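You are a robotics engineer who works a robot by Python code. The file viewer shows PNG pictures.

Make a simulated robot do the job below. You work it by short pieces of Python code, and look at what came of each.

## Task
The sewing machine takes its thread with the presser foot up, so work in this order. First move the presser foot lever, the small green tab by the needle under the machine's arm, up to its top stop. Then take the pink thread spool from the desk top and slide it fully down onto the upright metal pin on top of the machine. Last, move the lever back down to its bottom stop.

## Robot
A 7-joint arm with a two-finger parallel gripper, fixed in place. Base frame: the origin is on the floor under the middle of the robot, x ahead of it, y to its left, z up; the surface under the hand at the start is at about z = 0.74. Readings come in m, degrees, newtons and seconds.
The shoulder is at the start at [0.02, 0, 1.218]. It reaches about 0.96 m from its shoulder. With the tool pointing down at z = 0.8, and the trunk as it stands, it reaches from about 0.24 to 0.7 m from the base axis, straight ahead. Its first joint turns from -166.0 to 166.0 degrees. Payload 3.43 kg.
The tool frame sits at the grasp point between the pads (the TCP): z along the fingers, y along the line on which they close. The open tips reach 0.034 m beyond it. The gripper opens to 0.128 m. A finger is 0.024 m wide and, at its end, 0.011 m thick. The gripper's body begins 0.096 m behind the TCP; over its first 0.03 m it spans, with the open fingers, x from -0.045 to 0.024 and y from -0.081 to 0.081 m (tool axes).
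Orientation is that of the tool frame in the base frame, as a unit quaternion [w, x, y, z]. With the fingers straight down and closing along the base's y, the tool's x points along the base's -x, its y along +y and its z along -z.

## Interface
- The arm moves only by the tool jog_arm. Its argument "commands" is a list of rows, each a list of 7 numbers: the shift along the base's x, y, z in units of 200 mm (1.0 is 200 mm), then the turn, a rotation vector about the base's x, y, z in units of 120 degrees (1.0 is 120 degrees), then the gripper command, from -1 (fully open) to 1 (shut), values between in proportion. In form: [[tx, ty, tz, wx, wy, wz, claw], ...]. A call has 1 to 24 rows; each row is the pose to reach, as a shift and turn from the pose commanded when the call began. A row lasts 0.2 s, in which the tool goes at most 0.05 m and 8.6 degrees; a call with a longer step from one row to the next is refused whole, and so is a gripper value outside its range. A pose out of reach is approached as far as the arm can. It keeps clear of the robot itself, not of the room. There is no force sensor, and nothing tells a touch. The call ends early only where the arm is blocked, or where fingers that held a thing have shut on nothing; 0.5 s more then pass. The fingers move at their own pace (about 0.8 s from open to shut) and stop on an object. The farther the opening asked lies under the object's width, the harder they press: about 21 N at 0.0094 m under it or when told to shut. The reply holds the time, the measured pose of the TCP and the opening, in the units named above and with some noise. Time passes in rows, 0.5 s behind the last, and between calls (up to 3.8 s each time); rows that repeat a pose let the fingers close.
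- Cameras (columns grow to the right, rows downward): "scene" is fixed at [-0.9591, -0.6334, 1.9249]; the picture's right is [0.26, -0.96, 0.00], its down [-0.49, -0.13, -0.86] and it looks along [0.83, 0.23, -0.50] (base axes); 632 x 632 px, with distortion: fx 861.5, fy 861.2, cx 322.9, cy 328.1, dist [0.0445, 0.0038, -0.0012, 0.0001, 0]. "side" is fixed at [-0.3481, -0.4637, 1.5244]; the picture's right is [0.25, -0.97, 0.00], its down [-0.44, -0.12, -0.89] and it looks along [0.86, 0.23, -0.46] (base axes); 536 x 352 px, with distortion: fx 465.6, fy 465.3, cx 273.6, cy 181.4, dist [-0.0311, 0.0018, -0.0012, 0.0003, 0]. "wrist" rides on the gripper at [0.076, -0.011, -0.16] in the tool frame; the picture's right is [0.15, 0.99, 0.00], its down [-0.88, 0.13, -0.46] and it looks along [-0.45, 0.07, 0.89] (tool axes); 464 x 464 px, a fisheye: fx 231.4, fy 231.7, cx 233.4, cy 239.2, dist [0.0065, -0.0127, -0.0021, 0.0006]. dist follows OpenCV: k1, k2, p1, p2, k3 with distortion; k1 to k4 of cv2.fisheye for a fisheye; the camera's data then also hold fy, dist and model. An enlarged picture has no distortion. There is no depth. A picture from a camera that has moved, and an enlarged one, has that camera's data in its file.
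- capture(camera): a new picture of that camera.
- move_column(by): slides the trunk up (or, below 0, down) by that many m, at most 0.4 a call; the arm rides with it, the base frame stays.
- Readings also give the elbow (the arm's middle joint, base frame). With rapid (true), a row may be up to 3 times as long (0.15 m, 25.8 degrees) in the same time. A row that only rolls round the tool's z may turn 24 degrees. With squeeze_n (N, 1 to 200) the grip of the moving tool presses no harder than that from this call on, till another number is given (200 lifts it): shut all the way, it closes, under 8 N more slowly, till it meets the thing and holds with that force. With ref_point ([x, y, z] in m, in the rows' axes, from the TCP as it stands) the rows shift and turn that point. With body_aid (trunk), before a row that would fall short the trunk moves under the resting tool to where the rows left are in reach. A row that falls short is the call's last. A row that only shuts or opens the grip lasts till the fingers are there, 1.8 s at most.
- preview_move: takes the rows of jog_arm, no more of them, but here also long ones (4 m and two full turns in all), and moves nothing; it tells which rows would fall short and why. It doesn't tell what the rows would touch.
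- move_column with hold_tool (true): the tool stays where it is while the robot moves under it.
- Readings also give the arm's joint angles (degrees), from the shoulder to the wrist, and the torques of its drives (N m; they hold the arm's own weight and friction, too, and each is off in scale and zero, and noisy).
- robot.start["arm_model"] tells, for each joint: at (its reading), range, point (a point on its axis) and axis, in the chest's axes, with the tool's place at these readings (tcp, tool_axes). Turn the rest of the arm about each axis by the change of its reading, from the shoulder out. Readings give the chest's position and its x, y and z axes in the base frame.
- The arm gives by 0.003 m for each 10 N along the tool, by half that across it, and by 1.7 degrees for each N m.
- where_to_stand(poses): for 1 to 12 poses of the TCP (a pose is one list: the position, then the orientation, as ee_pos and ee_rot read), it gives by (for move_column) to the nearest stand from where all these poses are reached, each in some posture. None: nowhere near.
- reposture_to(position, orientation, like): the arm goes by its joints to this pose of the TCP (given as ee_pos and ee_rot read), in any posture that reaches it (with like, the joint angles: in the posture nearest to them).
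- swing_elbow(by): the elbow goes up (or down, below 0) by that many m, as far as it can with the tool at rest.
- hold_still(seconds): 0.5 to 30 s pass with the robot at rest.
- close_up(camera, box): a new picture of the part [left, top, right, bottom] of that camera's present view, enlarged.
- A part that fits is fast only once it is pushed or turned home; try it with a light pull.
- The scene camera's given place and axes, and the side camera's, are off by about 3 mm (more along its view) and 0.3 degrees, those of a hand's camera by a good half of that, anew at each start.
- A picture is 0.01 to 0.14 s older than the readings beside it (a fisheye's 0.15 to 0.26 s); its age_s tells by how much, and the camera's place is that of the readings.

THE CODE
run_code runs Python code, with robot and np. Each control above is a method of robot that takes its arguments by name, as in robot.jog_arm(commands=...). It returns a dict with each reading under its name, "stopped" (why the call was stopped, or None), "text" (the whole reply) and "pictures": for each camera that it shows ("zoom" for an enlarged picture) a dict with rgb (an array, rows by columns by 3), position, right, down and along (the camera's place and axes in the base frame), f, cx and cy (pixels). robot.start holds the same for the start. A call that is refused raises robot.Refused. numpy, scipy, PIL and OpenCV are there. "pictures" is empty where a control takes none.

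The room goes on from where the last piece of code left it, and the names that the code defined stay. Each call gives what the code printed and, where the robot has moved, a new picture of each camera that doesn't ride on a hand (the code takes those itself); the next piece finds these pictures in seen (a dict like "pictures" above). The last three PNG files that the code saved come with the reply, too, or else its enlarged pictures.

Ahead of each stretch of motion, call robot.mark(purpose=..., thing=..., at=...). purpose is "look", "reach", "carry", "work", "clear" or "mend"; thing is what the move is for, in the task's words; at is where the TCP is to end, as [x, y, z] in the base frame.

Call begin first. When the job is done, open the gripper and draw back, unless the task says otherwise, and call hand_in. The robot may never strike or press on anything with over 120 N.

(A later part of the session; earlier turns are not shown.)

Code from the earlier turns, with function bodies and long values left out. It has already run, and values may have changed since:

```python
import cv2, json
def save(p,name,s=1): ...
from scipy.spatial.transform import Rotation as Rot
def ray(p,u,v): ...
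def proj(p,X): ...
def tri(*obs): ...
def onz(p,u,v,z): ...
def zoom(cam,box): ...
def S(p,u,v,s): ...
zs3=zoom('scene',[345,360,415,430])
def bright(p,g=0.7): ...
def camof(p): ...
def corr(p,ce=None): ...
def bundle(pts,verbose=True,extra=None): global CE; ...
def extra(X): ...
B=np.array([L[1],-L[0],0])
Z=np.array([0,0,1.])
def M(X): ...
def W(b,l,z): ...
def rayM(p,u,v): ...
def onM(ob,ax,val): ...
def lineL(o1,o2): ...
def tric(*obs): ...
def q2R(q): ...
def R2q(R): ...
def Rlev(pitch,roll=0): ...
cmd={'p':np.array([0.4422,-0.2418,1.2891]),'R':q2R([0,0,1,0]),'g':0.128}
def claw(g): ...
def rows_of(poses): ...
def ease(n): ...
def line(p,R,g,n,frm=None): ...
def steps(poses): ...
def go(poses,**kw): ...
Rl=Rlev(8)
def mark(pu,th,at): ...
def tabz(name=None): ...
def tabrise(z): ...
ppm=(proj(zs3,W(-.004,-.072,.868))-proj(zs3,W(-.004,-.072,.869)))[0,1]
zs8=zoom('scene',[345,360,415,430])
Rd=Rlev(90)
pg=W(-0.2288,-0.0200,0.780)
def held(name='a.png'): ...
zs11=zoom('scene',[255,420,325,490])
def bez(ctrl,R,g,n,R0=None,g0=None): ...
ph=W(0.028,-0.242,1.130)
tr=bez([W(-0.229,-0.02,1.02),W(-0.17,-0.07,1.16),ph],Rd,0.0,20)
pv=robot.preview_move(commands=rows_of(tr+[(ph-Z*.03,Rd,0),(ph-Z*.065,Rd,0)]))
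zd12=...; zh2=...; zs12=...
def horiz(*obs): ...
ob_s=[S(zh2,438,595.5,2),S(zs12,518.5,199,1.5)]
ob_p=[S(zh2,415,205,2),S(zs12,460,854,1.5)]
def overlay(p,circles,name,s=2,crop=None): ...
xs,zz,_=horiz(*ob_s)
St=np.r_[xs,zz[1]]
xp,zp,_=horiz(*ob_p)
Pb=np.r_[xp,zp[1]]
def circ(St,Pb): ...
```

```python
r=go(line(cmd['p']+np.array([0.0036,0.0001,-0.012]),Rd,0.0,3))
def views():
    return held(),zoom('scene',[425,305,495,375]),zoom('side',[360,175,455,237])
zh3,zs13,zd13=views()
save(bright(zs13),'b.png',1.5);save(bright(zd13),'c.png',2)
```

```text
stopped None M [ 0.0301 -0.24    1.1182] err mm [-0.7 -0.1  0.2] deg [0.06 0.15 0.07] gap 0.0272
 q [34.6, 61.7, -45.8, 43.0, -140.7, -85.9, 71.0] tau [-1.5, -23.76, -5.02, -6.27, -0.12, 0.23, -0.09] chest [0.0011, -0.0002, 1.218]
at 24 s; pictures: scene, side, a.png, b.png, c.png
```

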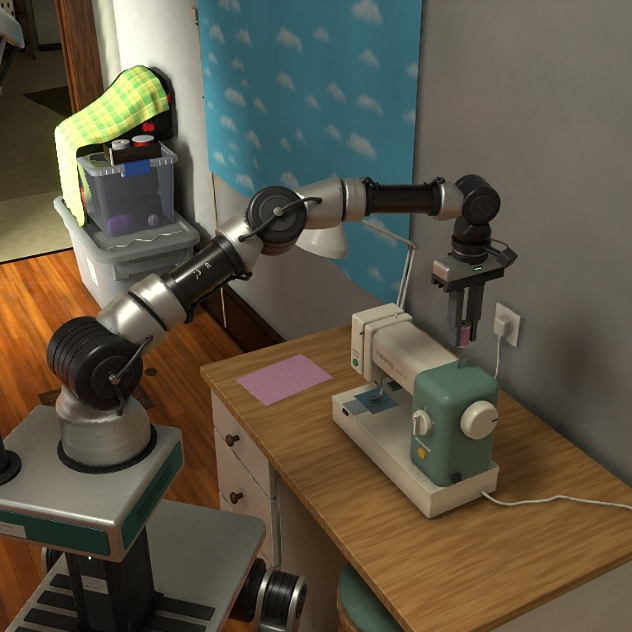

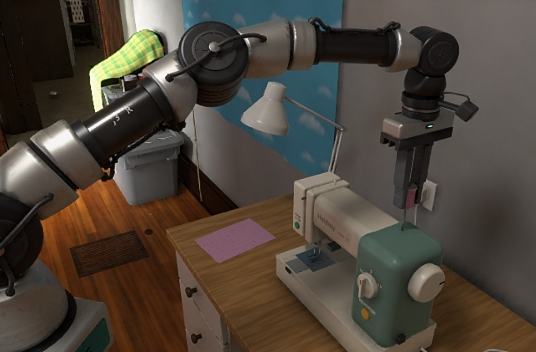

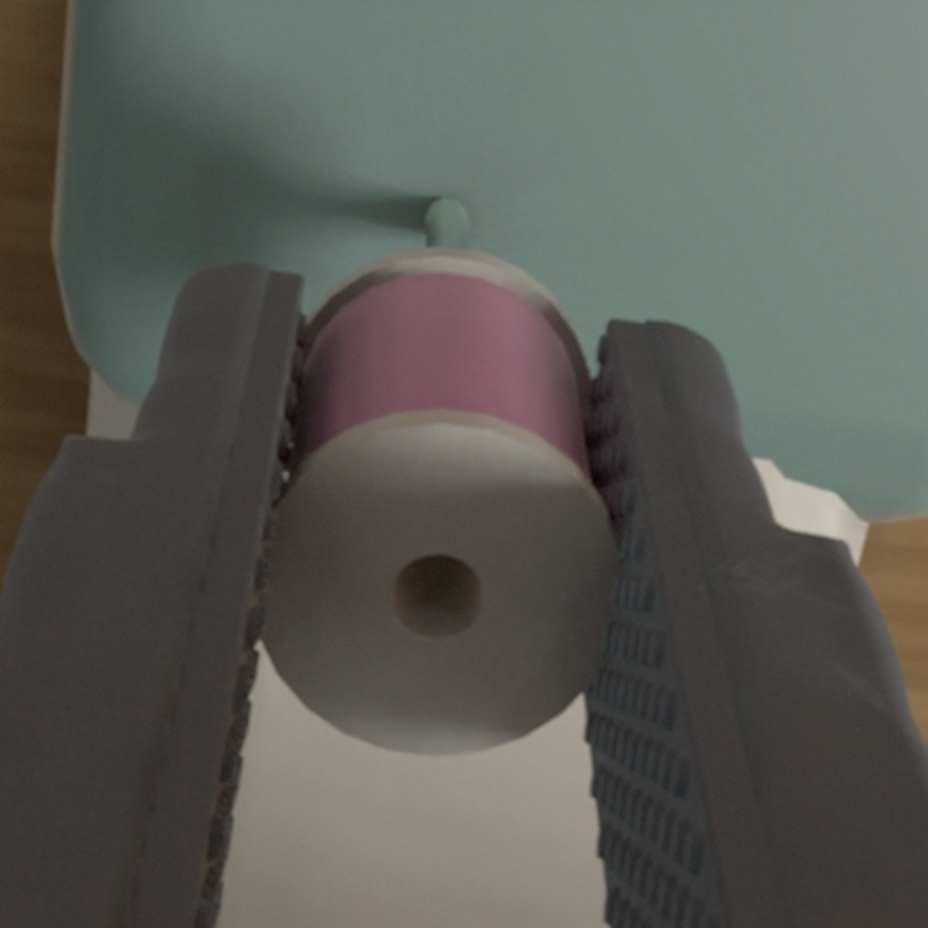

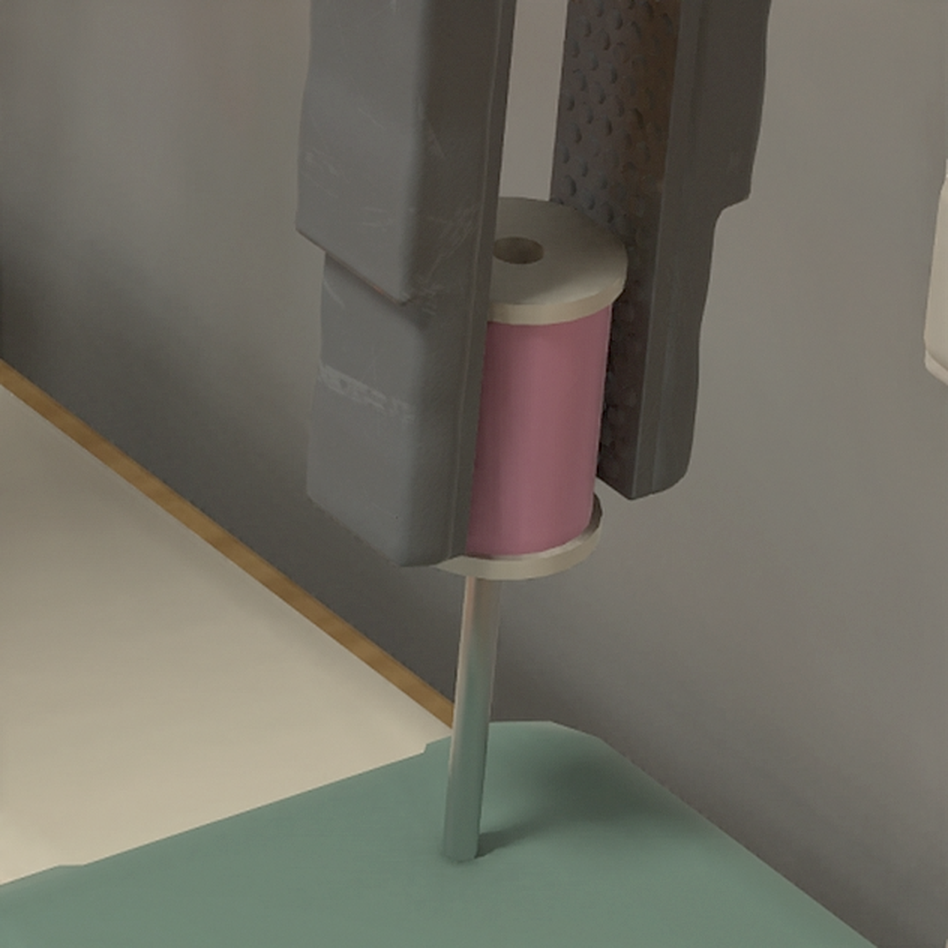

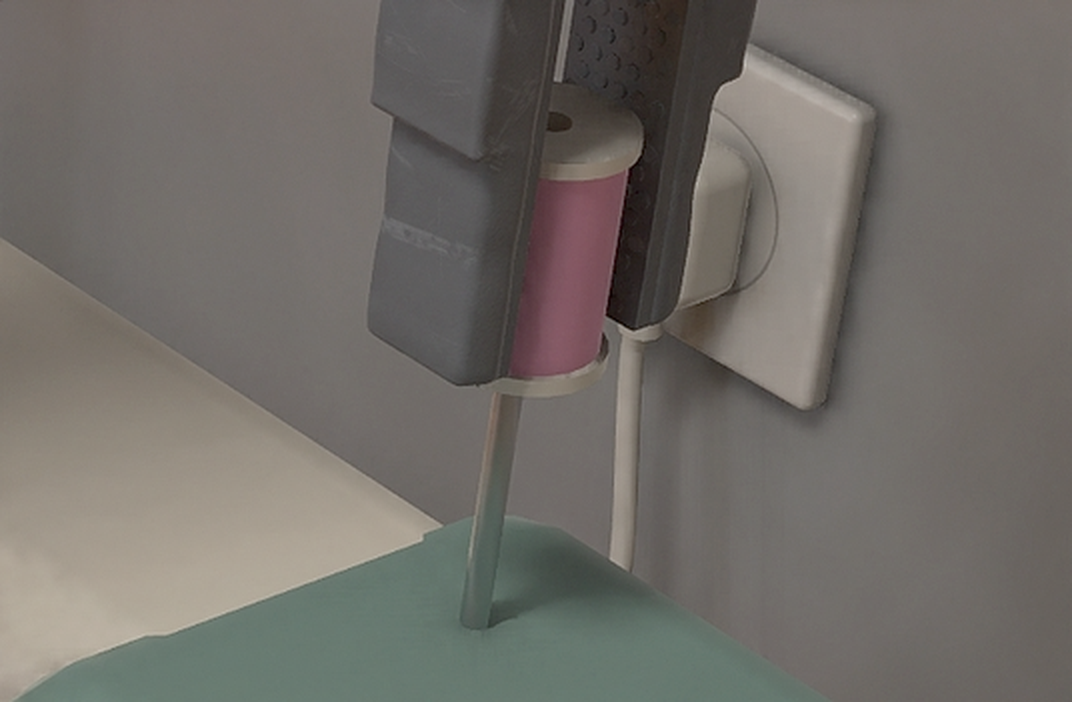

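```python
ob_s=[S(zh3,438,595.5,2),S(zs13,519,250,1.5)]
ob_p=[S(zh3,447.5,218,2),S(zs13,460,854,1.5)]
hs=horiz(*ob_s);hp=horiz(*ob_p);hp2=horiz(S(zh3,447.5,235,2),S(zs12,485.5,557,1.5))
print(hs,hp,hp2,(hp[0]-hs[0])*1000,(hp2[0]-hs[0])*1000)
St=np.r_[hs[0],hs[1][1]];Pb=np.r_[hp[0],hp[1][1]]
def circ2(St): return [(St,.015,(0,255,0)),(St,.00365,(0,255,0)),(St-Z*.044,.015,(255,255,0))]+[(St-Z*h,.00365,(255,0,0)) for h in (.06,.08,.099)]
overlay(zh3,circ2(np.r_[hs[0],hs[1][0]]),'a.png',3,St-Z*.03);overlay(zs13,circ2(St),'b.png',2,St-Z*.05);overlay(zd13,circ2(St),'c.png',3,St-Z*.05)
```

```text
(array([ 0.4521, -0.5134]), array([1.1197, 1.12  ]), array([-0.,  0.])) (array([ 0.4509, -0.513 ]), array([1.0173, 1.0213]), array([ 0., -0.])) (array([ 0.4511, -0.5127]), array([1.0231, 1.0707]), array([0., 0.])) [-1.1486  0.4223] [-0.9387  0.666 ]
at 24 s; pictures: a.png, b.png, c.png
```

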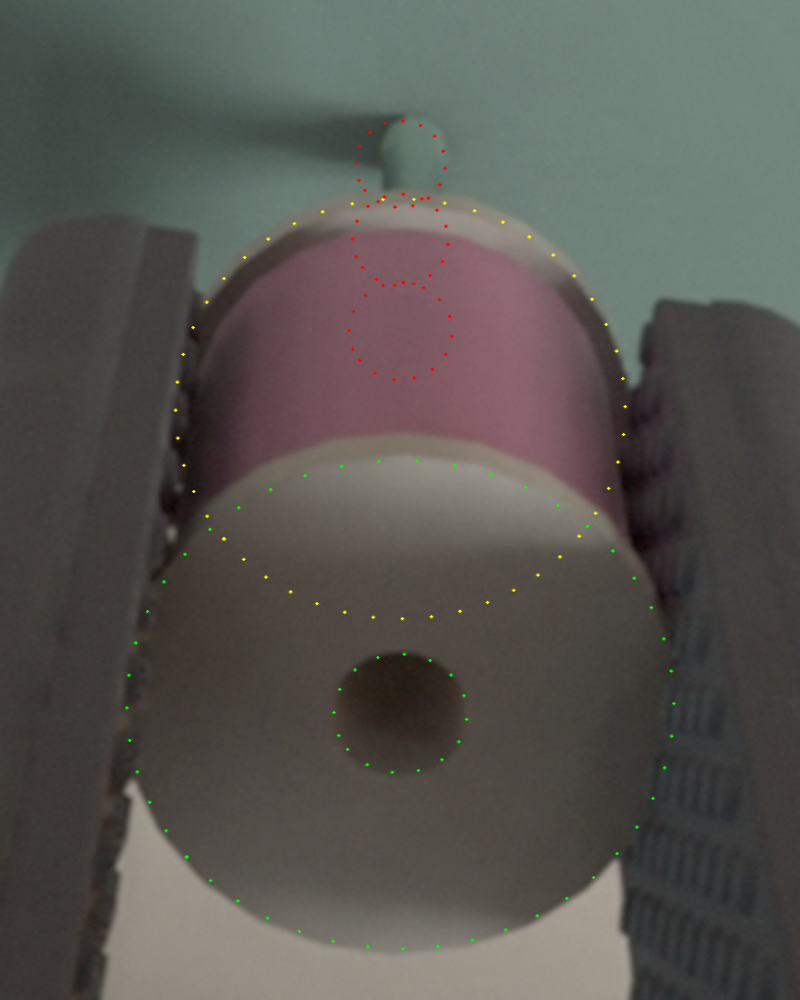

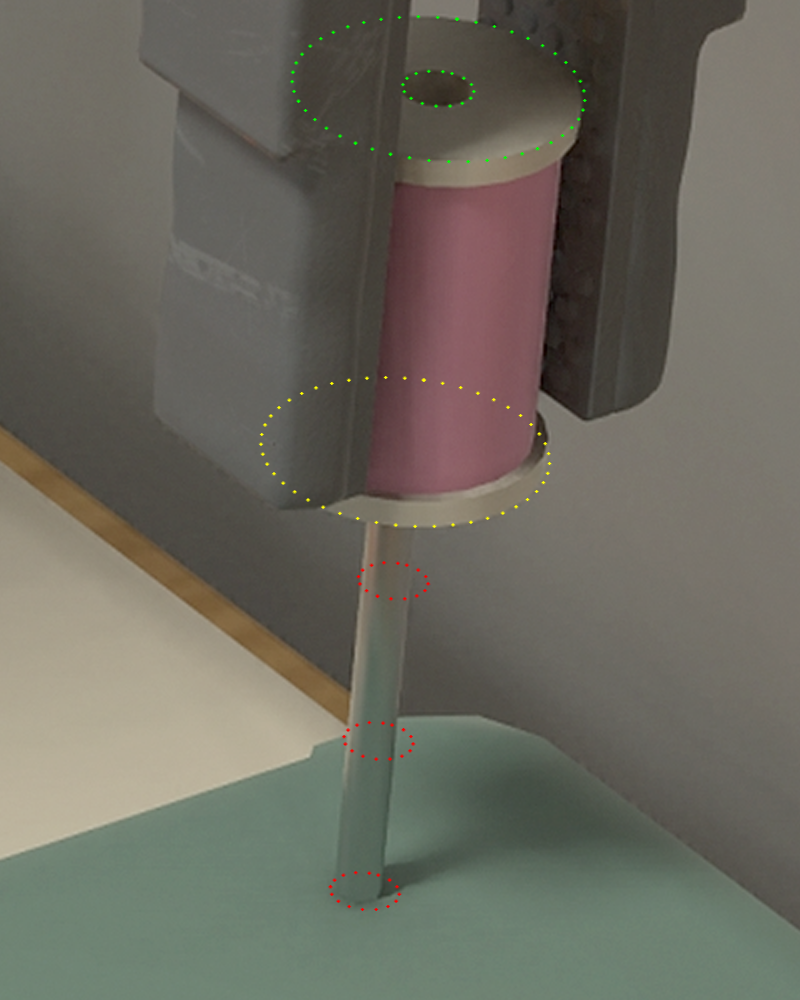

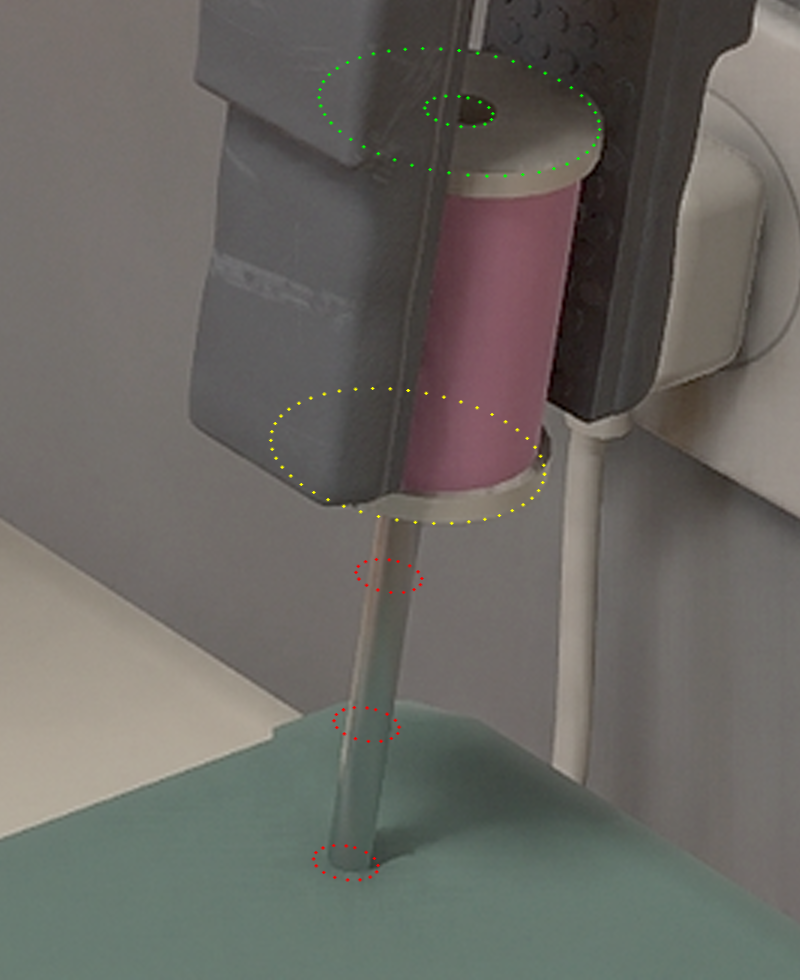

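```python
p0=cmd['p']+np.array([-0.0007,0.00055,0])
r=go([(p0-Z*d,Rd,0.0) for d in (0.002,0.004,0.0065,0.009)])
zh4,zs14,zd14=views()
save(bright(zs14),'b.png',1.5);save(bright(zd14),'c.png',2)
```

```text
stopped None M [ 0.0286 -0.2403  1.1084] err mm [-1.3  0.1 -0.6] deg [0.06 0.15 0.07] gap 0.0272
 q [34.1, 61.9, -45.9, 44.5, -140.6, -84.7, 70.6] tau [-2.94, -23.97, -5.1, -5.95, 0.15, 0.15, -0.23] chest [0.001, -0.0002, 1.218]
at 25 s; pictures: scene, side, a.png, b.png, c.png
```

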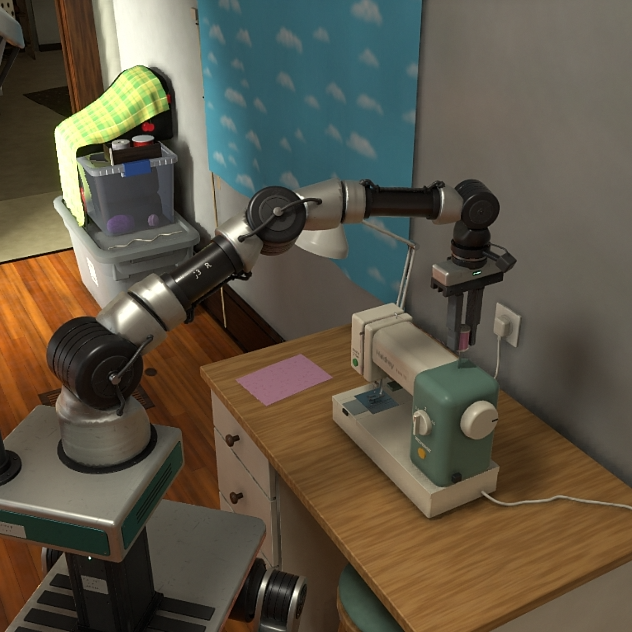

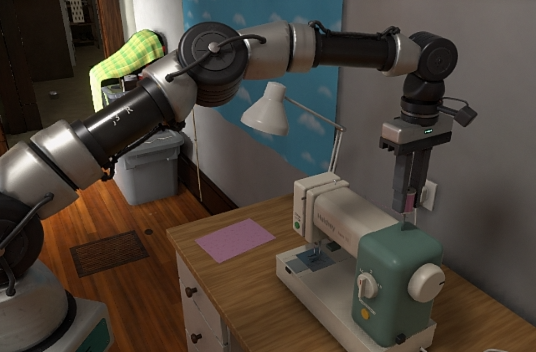

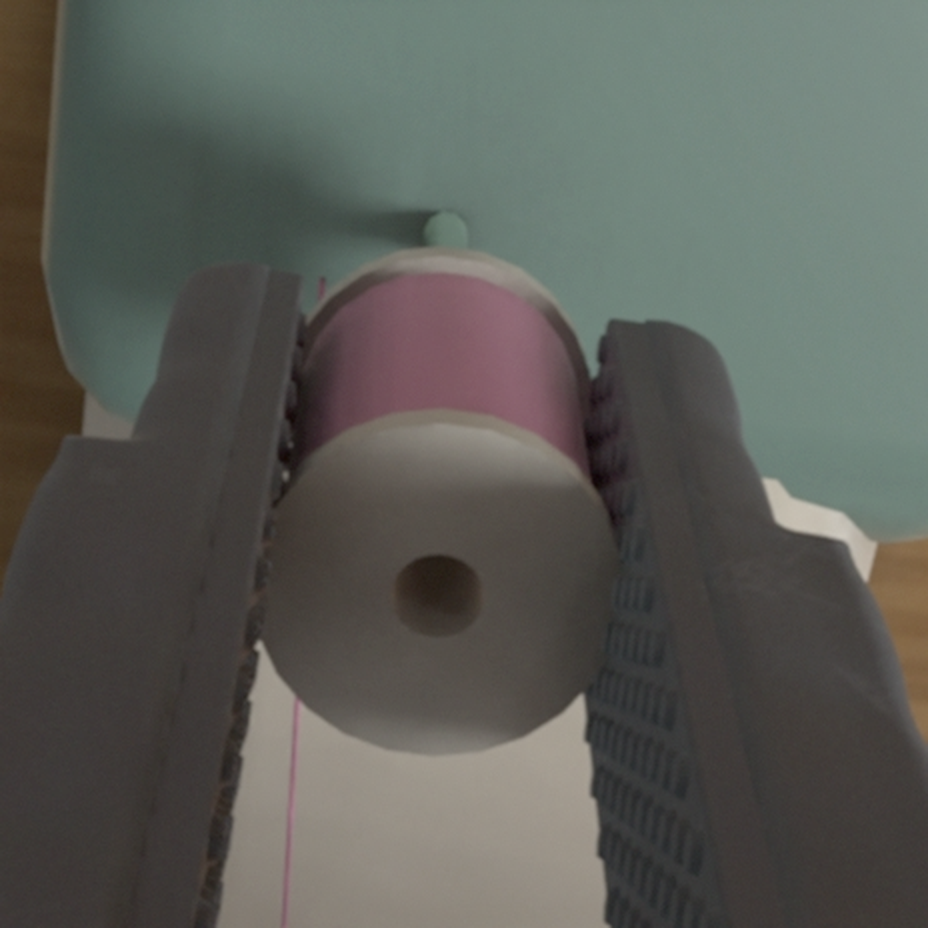

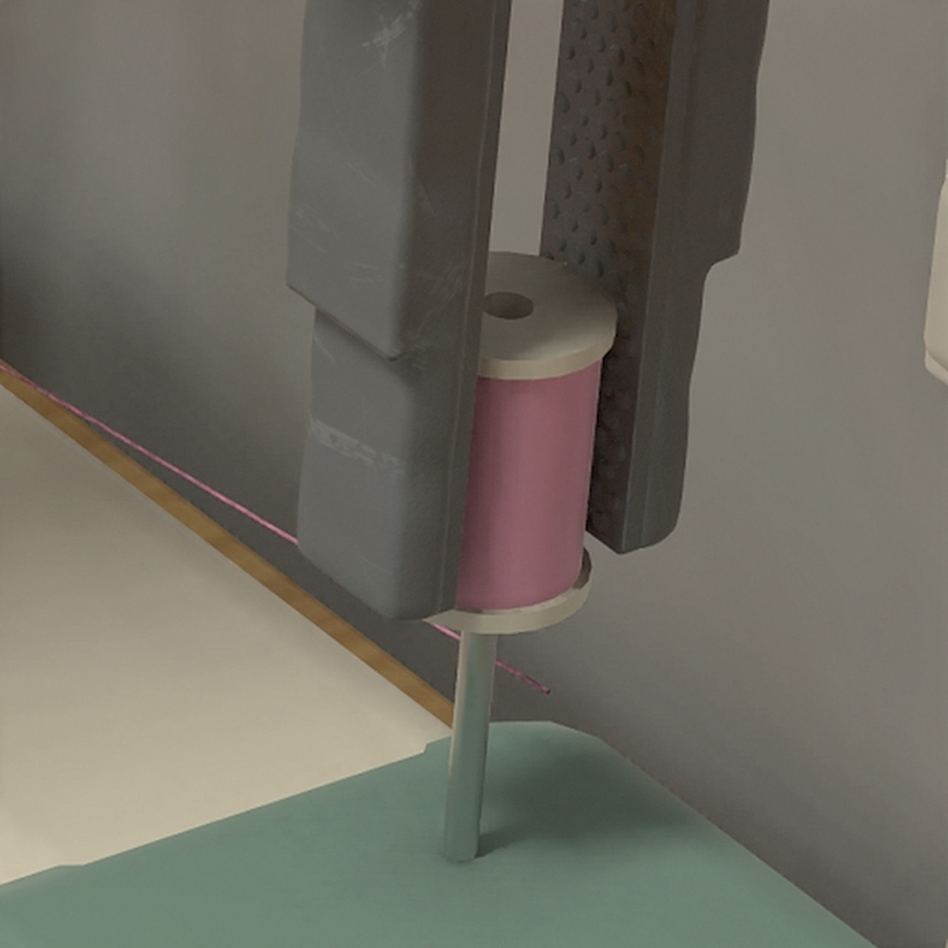

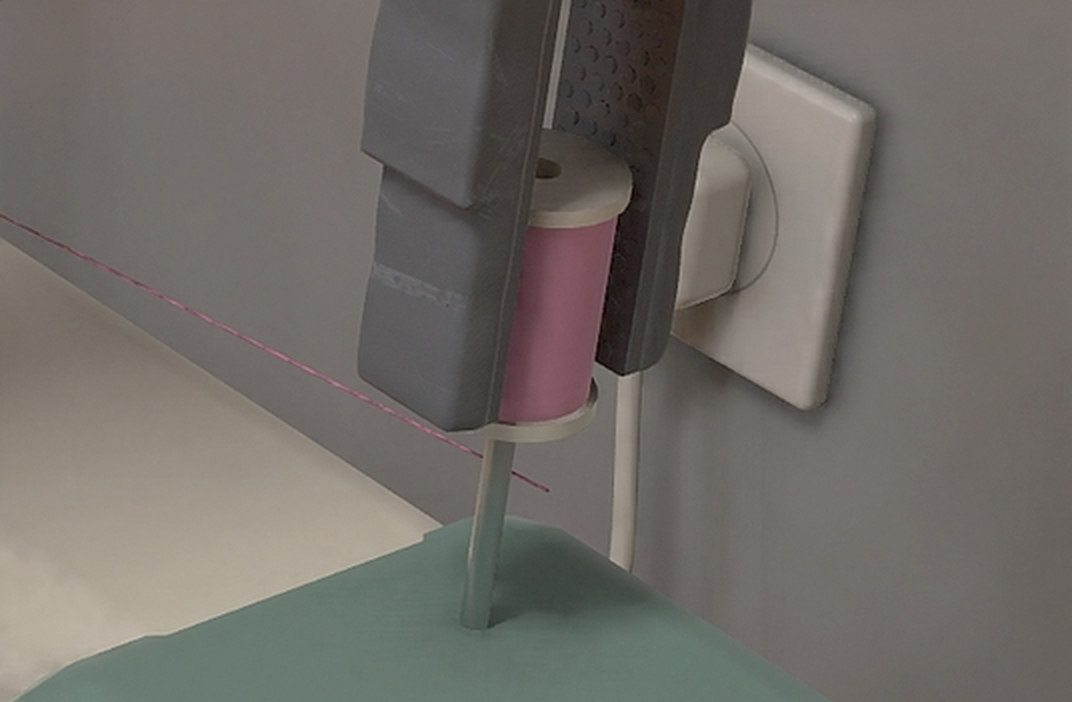

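```python
pd=cmd['p']-Z*0.0465
mark('carry','pink thread spool',pd)
r=go(line(pd,Rd,0.0,8))
zh5,zs15,zd15=views()
save(bright(zs15),'b.png',1.5);save(bright(zd15),'c.png',2)
overlay(zs15,[(Pb,.015,(255,255,0)),(Pb+Z*.044,.015,(0,255,0))],'b.png',2,Pb+Z*.02)
```

```text
stopped None M [ 0.029  -0.2405  1.0644] err mm [-1.1 -0.3  1.9] deg [0.   0.   0.22] gap 0.0272
 q [33.6, 63.4, -43.3, 48.7, -141.4, -78.9, 69.7] tau [-4.9, -22.92, -3.17, -6.26, 0.87, 0.4, -0.17] chest [0.0006, -0.0001, 1.2182]
at 27 s; pictures: scene, side, a.png, c.png, b.png
```

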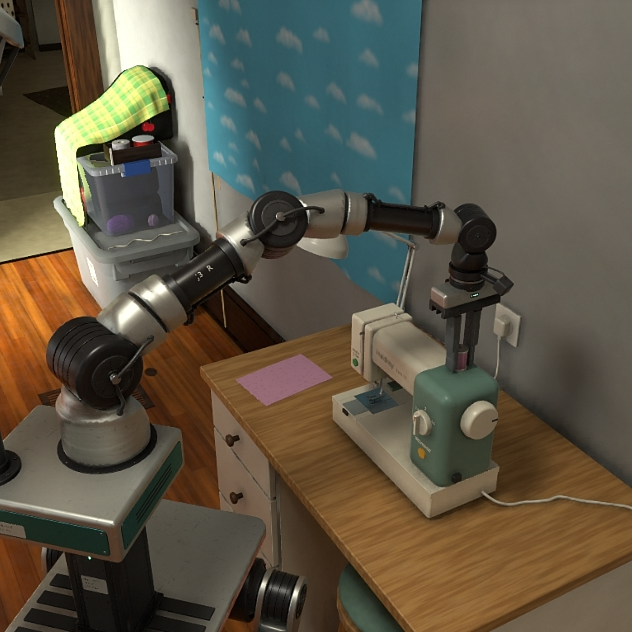

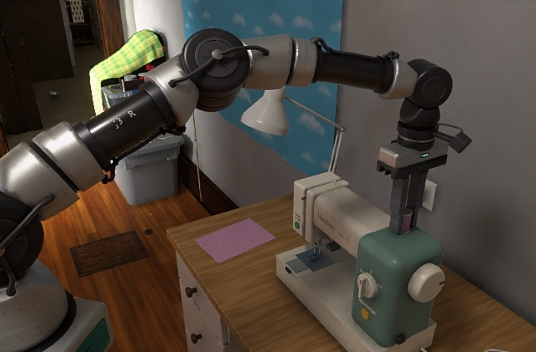

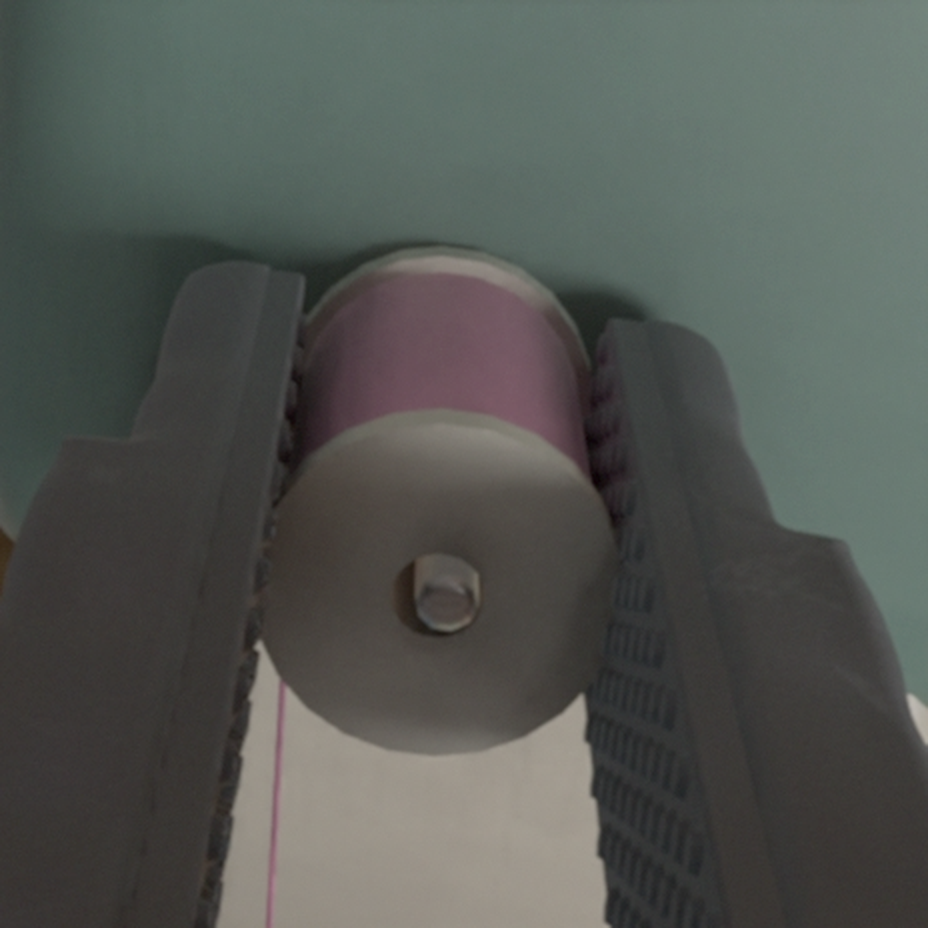

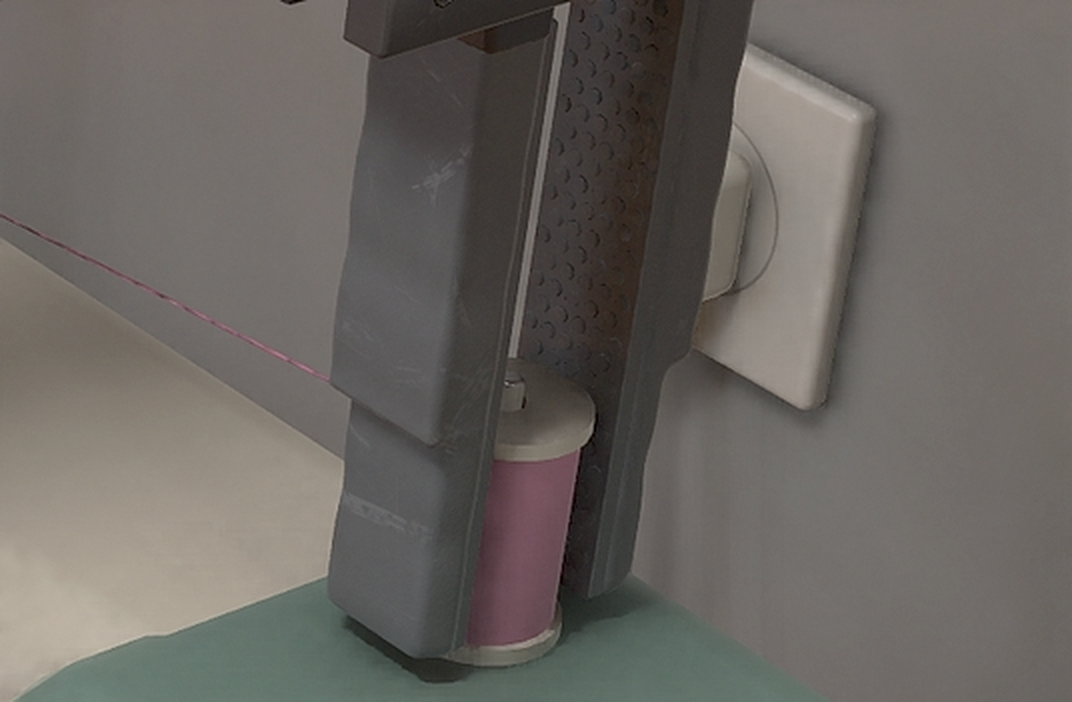

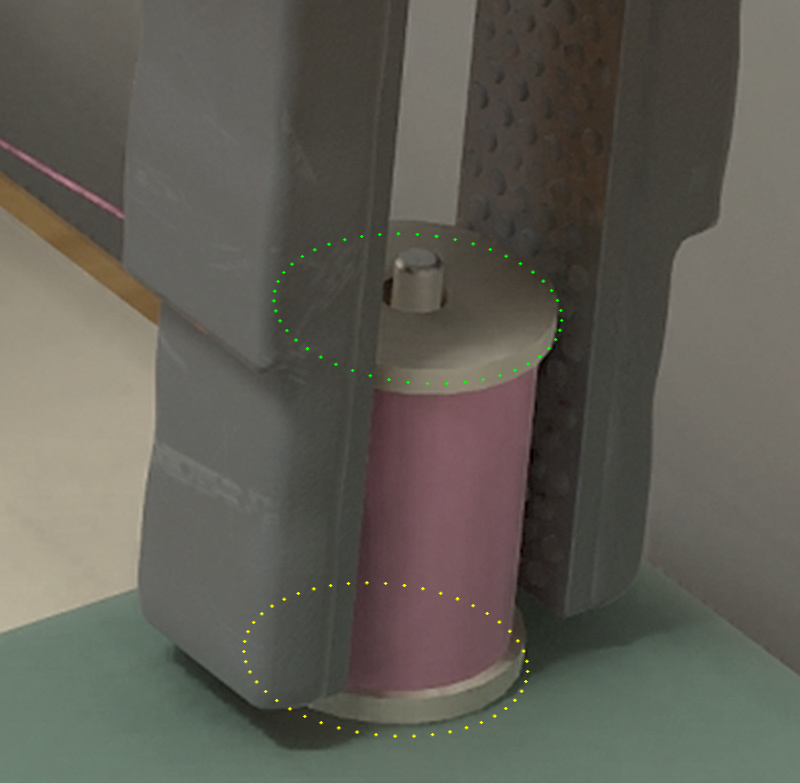

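```python
pd=cmd['p']-Z*0.002-B*0.0008
mark('work','pink thread spool',pd)
r=go(line(pd,Rd,0.0,2))
zh6,zs16,zd16=views()
save(bright(zd16),'c.png',2)
overlay(zs16,[(Pb,.015,(255,255,0)),(Pb+Z*.044,.015,(0,255,0))],'b.png',2,Pb+Z*.02)
```

```text
stopped None M [ 0.0289 -0.2404  1.0644] err mm [-0.6 -0.8  3.9] deg [-0.06 -0.15  0.22] gap 0.0272
 q [33.5, 63.3, -43.3, 49.1, -141.3, -78.6, 69.5] tau [-5.07, -20.3, -2.26, -4.66, 0.57, -0.21, -0.18] chest [0.0006, -0.0, 1.2183]
at 28 s; pictures: scene, side, a.png, c.png, b.png
```

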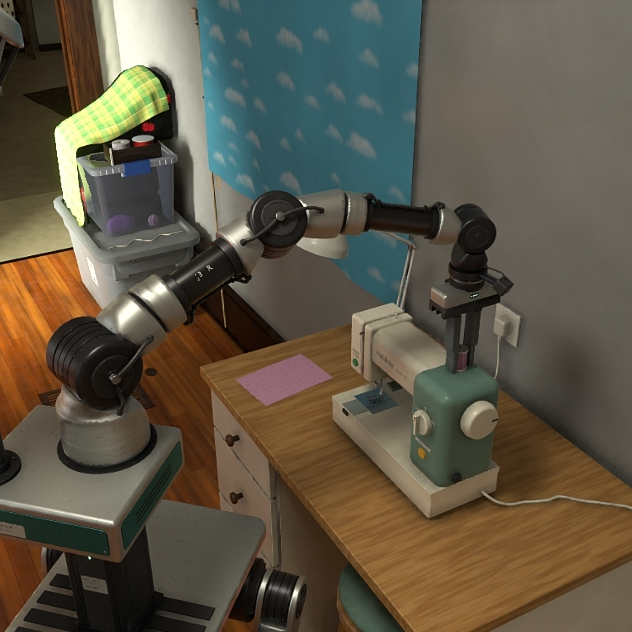

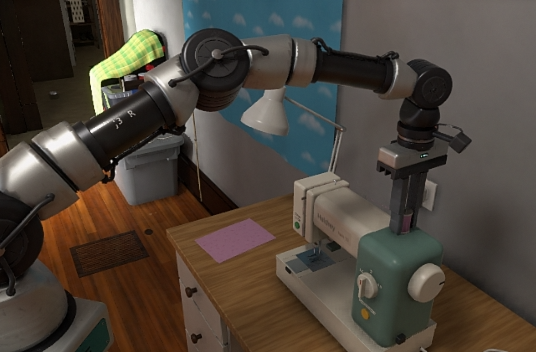

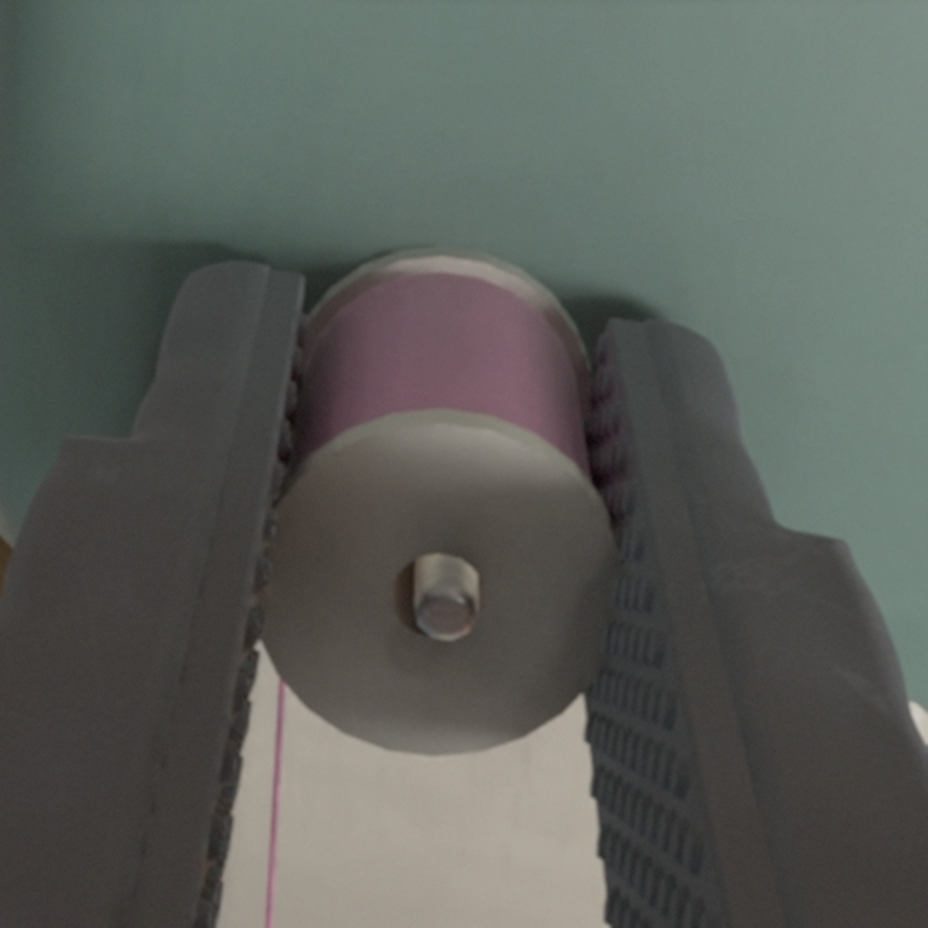

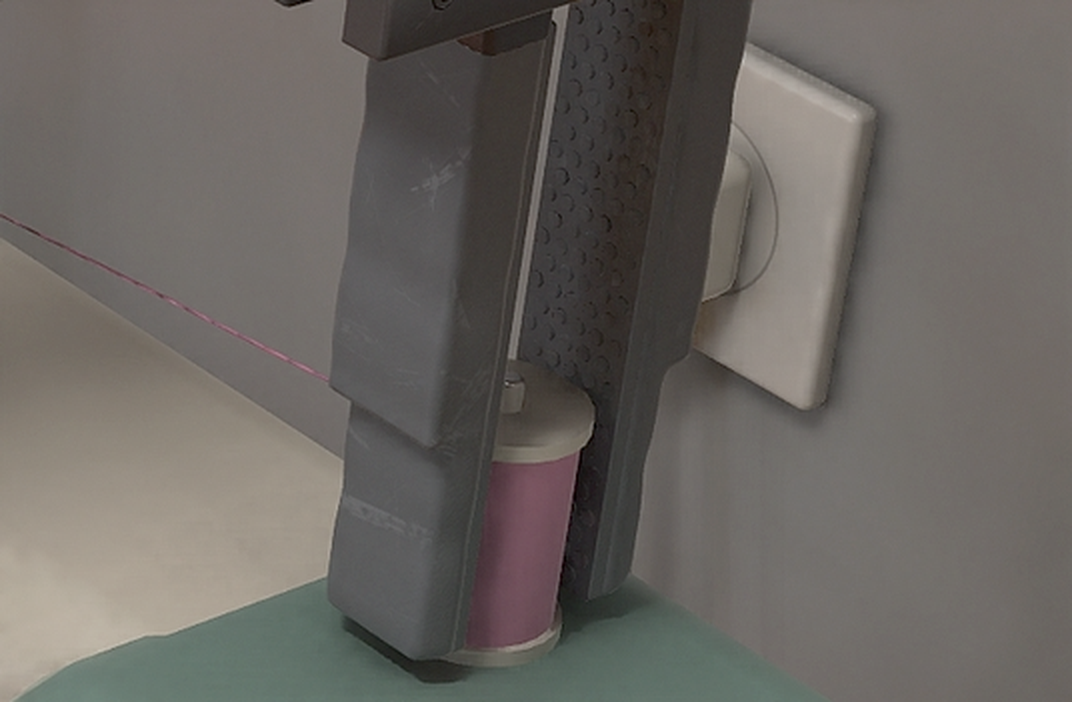

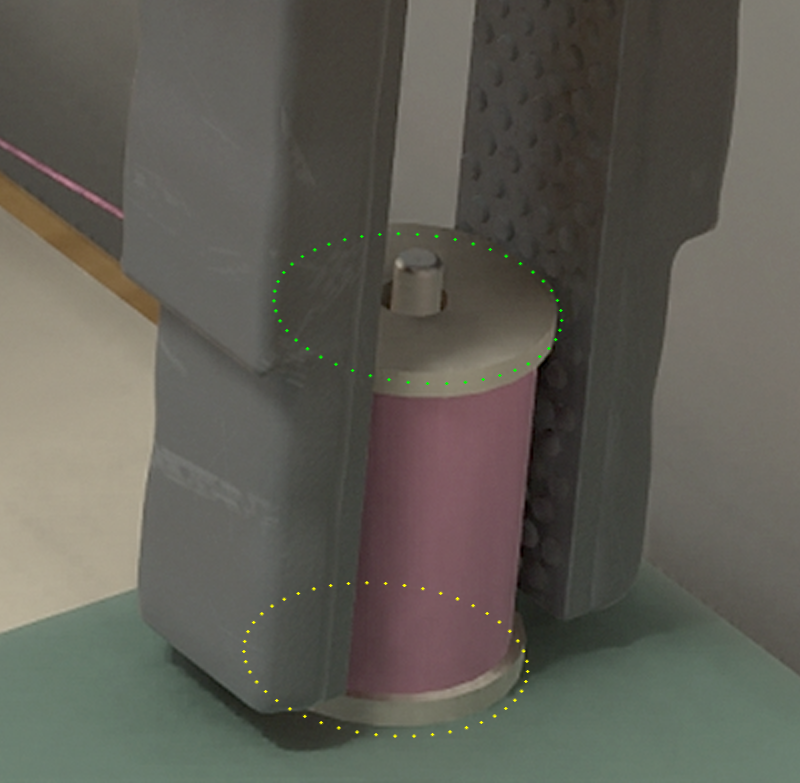

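```python
p0=cmd['p'].copy();pu=p0+Z*0.065
mark('clear','pink thread spool',pu)
a=(p0+Z*0.002,Rd,0.05)
r=go([(p0+Z*0.001,Rd,0.05),a,a]+line(pu,Rd,0.05,5,frm=a))
zh7,zs17,zd17=views()
save(bright(zd17),'c.png',2)
overlay(zs17,[(Pb,.015,(255,255,0)),(Pb+Z*.044,.015,(0,255,0))],'b.png',2,Pb+Z*.02)
zs18=zoom('scene',[345,360,415,430]);print('lever mm',(tabrise(zs3)-tabrise(zs18))/ppm)
```

```text
stopped None M [ 0.0283 -0.2386  1.1261] err mm [0.2 0.9 0.6] deg [-0.21 -0.09  0.22] gap 0.0504
 q [34.3, 60.5, -45.1, 43.9, -141.9, -85.8, 71.1] tau [-1.01, -23.5, -4.83, -6.47, -0.28, 0.11, -0.18] chest [0.001, -0.0001, 1.2182]
lever mm 12.401582234857074
at 30 s; pictures: scene, side, a.png, c.png, b.png
```

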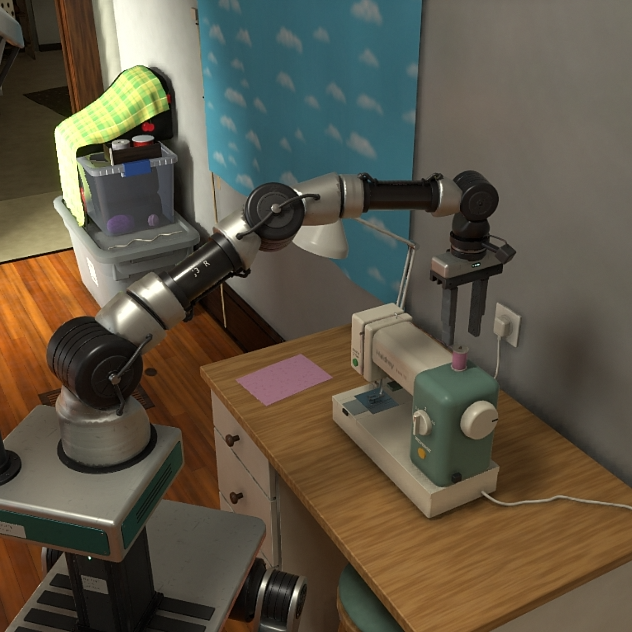

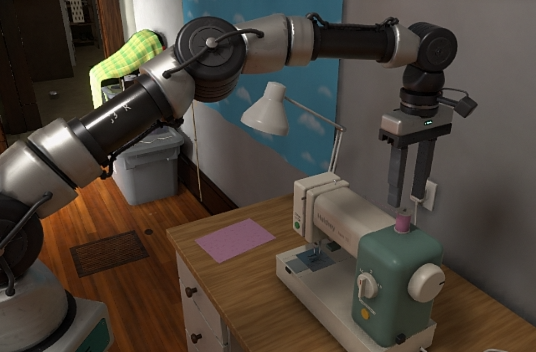

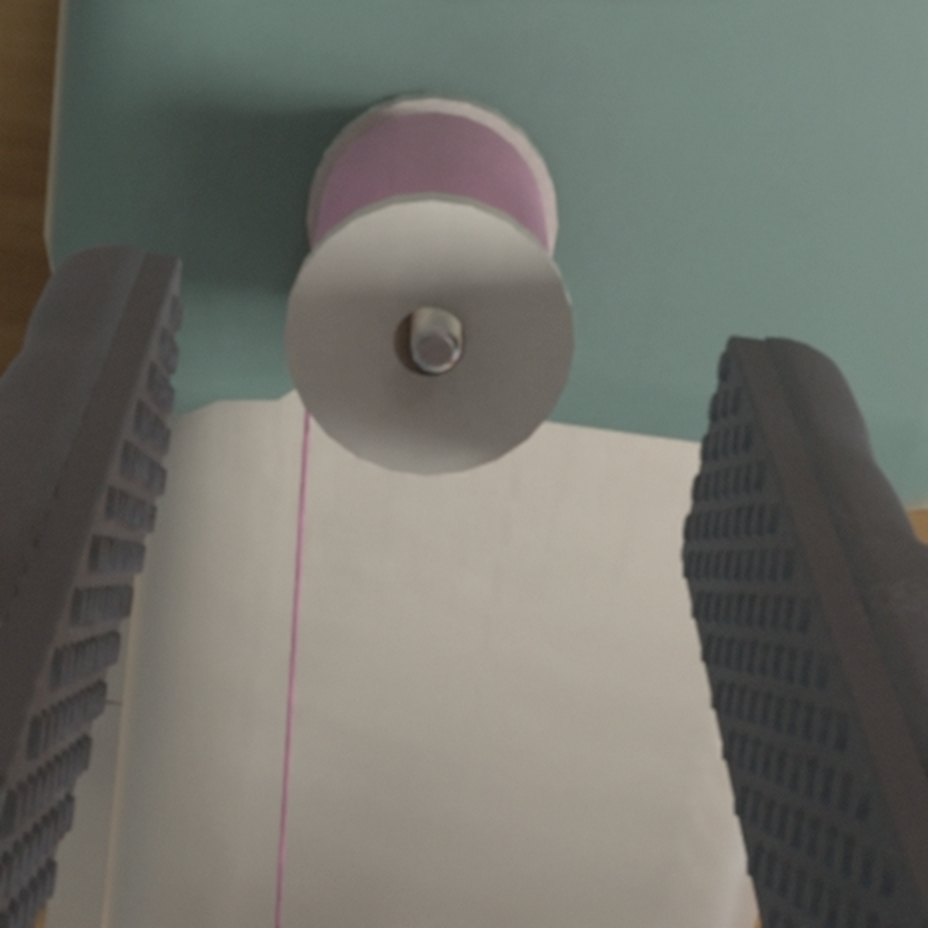

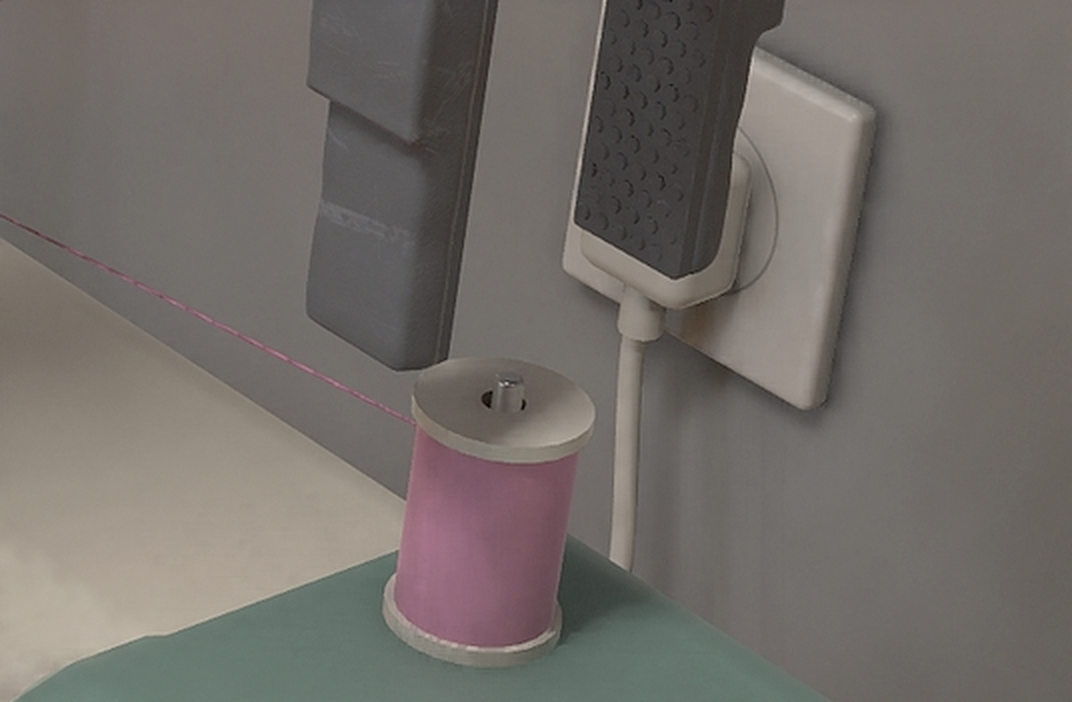

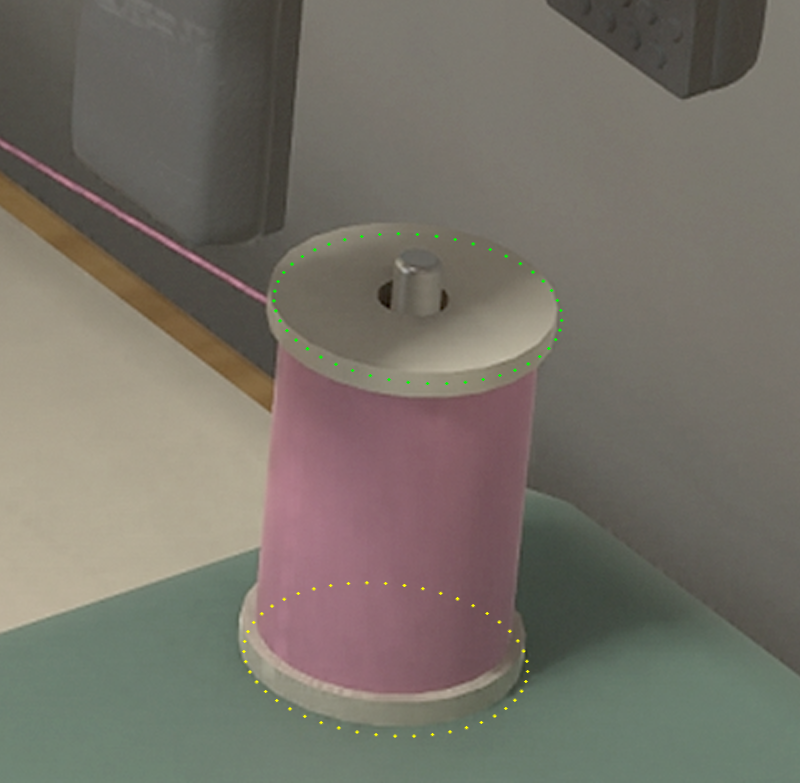

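```python
save(np.hstack([bright(zs8)[130:450,180:560],bright(zs18)[130:450,180:560]]),'a.png',1.5)
pe=W(-0.075,-0.061,0.894)
tr=bez([W(-0.13,-0.15,1.15),W(-0.20,-0.061,0.95),pe],Rl,0.024,20)
print(steps(tr))
boxes={'col':([-0.062,-0.315,0.8],[0.065,-0.195,1.026]),'arm':([-0.035,-0.2,0.93],[0.06,-0.03,1.025]),'head':([-0.058,-0.033,0.885],[0.065,0.045,1.04]),'bed':([-0.078,-0.32,0.74],[0.085,0.065,0.812]),'spool':([0.012,-0.258,1.02],[0.047,-0.222,1.075]),'dial':([-0.085,-0.285,0.91],[-0.05,-0.23,0.97])}
def handpts(g):
    o=[[x,s*(g/2+t),z] for x in(-.012,.012) for s in(-1,1) for t in (0,.014) for z in np.linspace(-.096,.034,10)]
    o+=[[x,y,z] for x in(-.045,.03) for y in(-.081,0,.081) for z in(-.096,-.15)]+[[.1,y,z] for y in(-.03,.01) for z in(-.15,-.19)]
    return np.array(o)
def clear(tr):
    for p,R,g in tr:
        X=np.array([M(x) for x in p+R.apply(handpts(g))])
        d={k:np.linalg.norm(np.maximum(0,np.maximum(np.array(a)-X,X-np.array(b))),axis=1).min() for k,(a,b) in boxes.items()}
        k=min(d,key=d.get);print(M(p),k,round(d[k],3))
clear(tr)
print(robot.preview_move(commands=rows_of(tr+[(W(-0.016,-0.061,0.887),Rl,.024),(W(-0.016,-0.061,0.865),Rl,.024)]))['text'])
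```

```text
(np.float64(0.02842465377118793), np.float64(5.622125000000014))
[ 0.0224 -0.2358  1.1264] spool 0.018
[ 0.0123 -0.23    1.1273] spool 0.02
[-0.0009 -0.2221  1.1275] spool 0.022
[-0.0167 -0.2123  1.1264] spool 0.022
[-0.0345 -0.2008  1.1231] spool 0.026
[-0.0533 -0.1877  1.1169] spool 0.037
[-0.0724 -0.1735  1.1073] col 0.045
[-0.0906 -0.1586  1.0941] col 0.048
[-0.1071 -0.1434  1.0774] arm 0.051
[-0.1209 -0.1283  1.0576] arm 0.048
[-0.1313 -0.1139  1.0354] arm 0.051
[-0.1375 -0.1006  1.0117] arm 0.057
[-0.1391 -0.0888  0.9874] head 0.057
[-0.1358 -0.0789  0.964 ] head 0.048
[-0.128  -0.0713  0.9429] head 0.038
[-0.1167 -0.0661  0.9255] head 0.028
[-0.104  -0.0631  0.9123] head 0.019
[-0.0918 -0.0616  0.9031] head 0.017
[-0.0817 -0.0611  0.8972] arm 0.015
[-0.075 -0.061  0.894] arm 0.015
every row is in reach
at 30 s; pictures: scene, side, a.png
```

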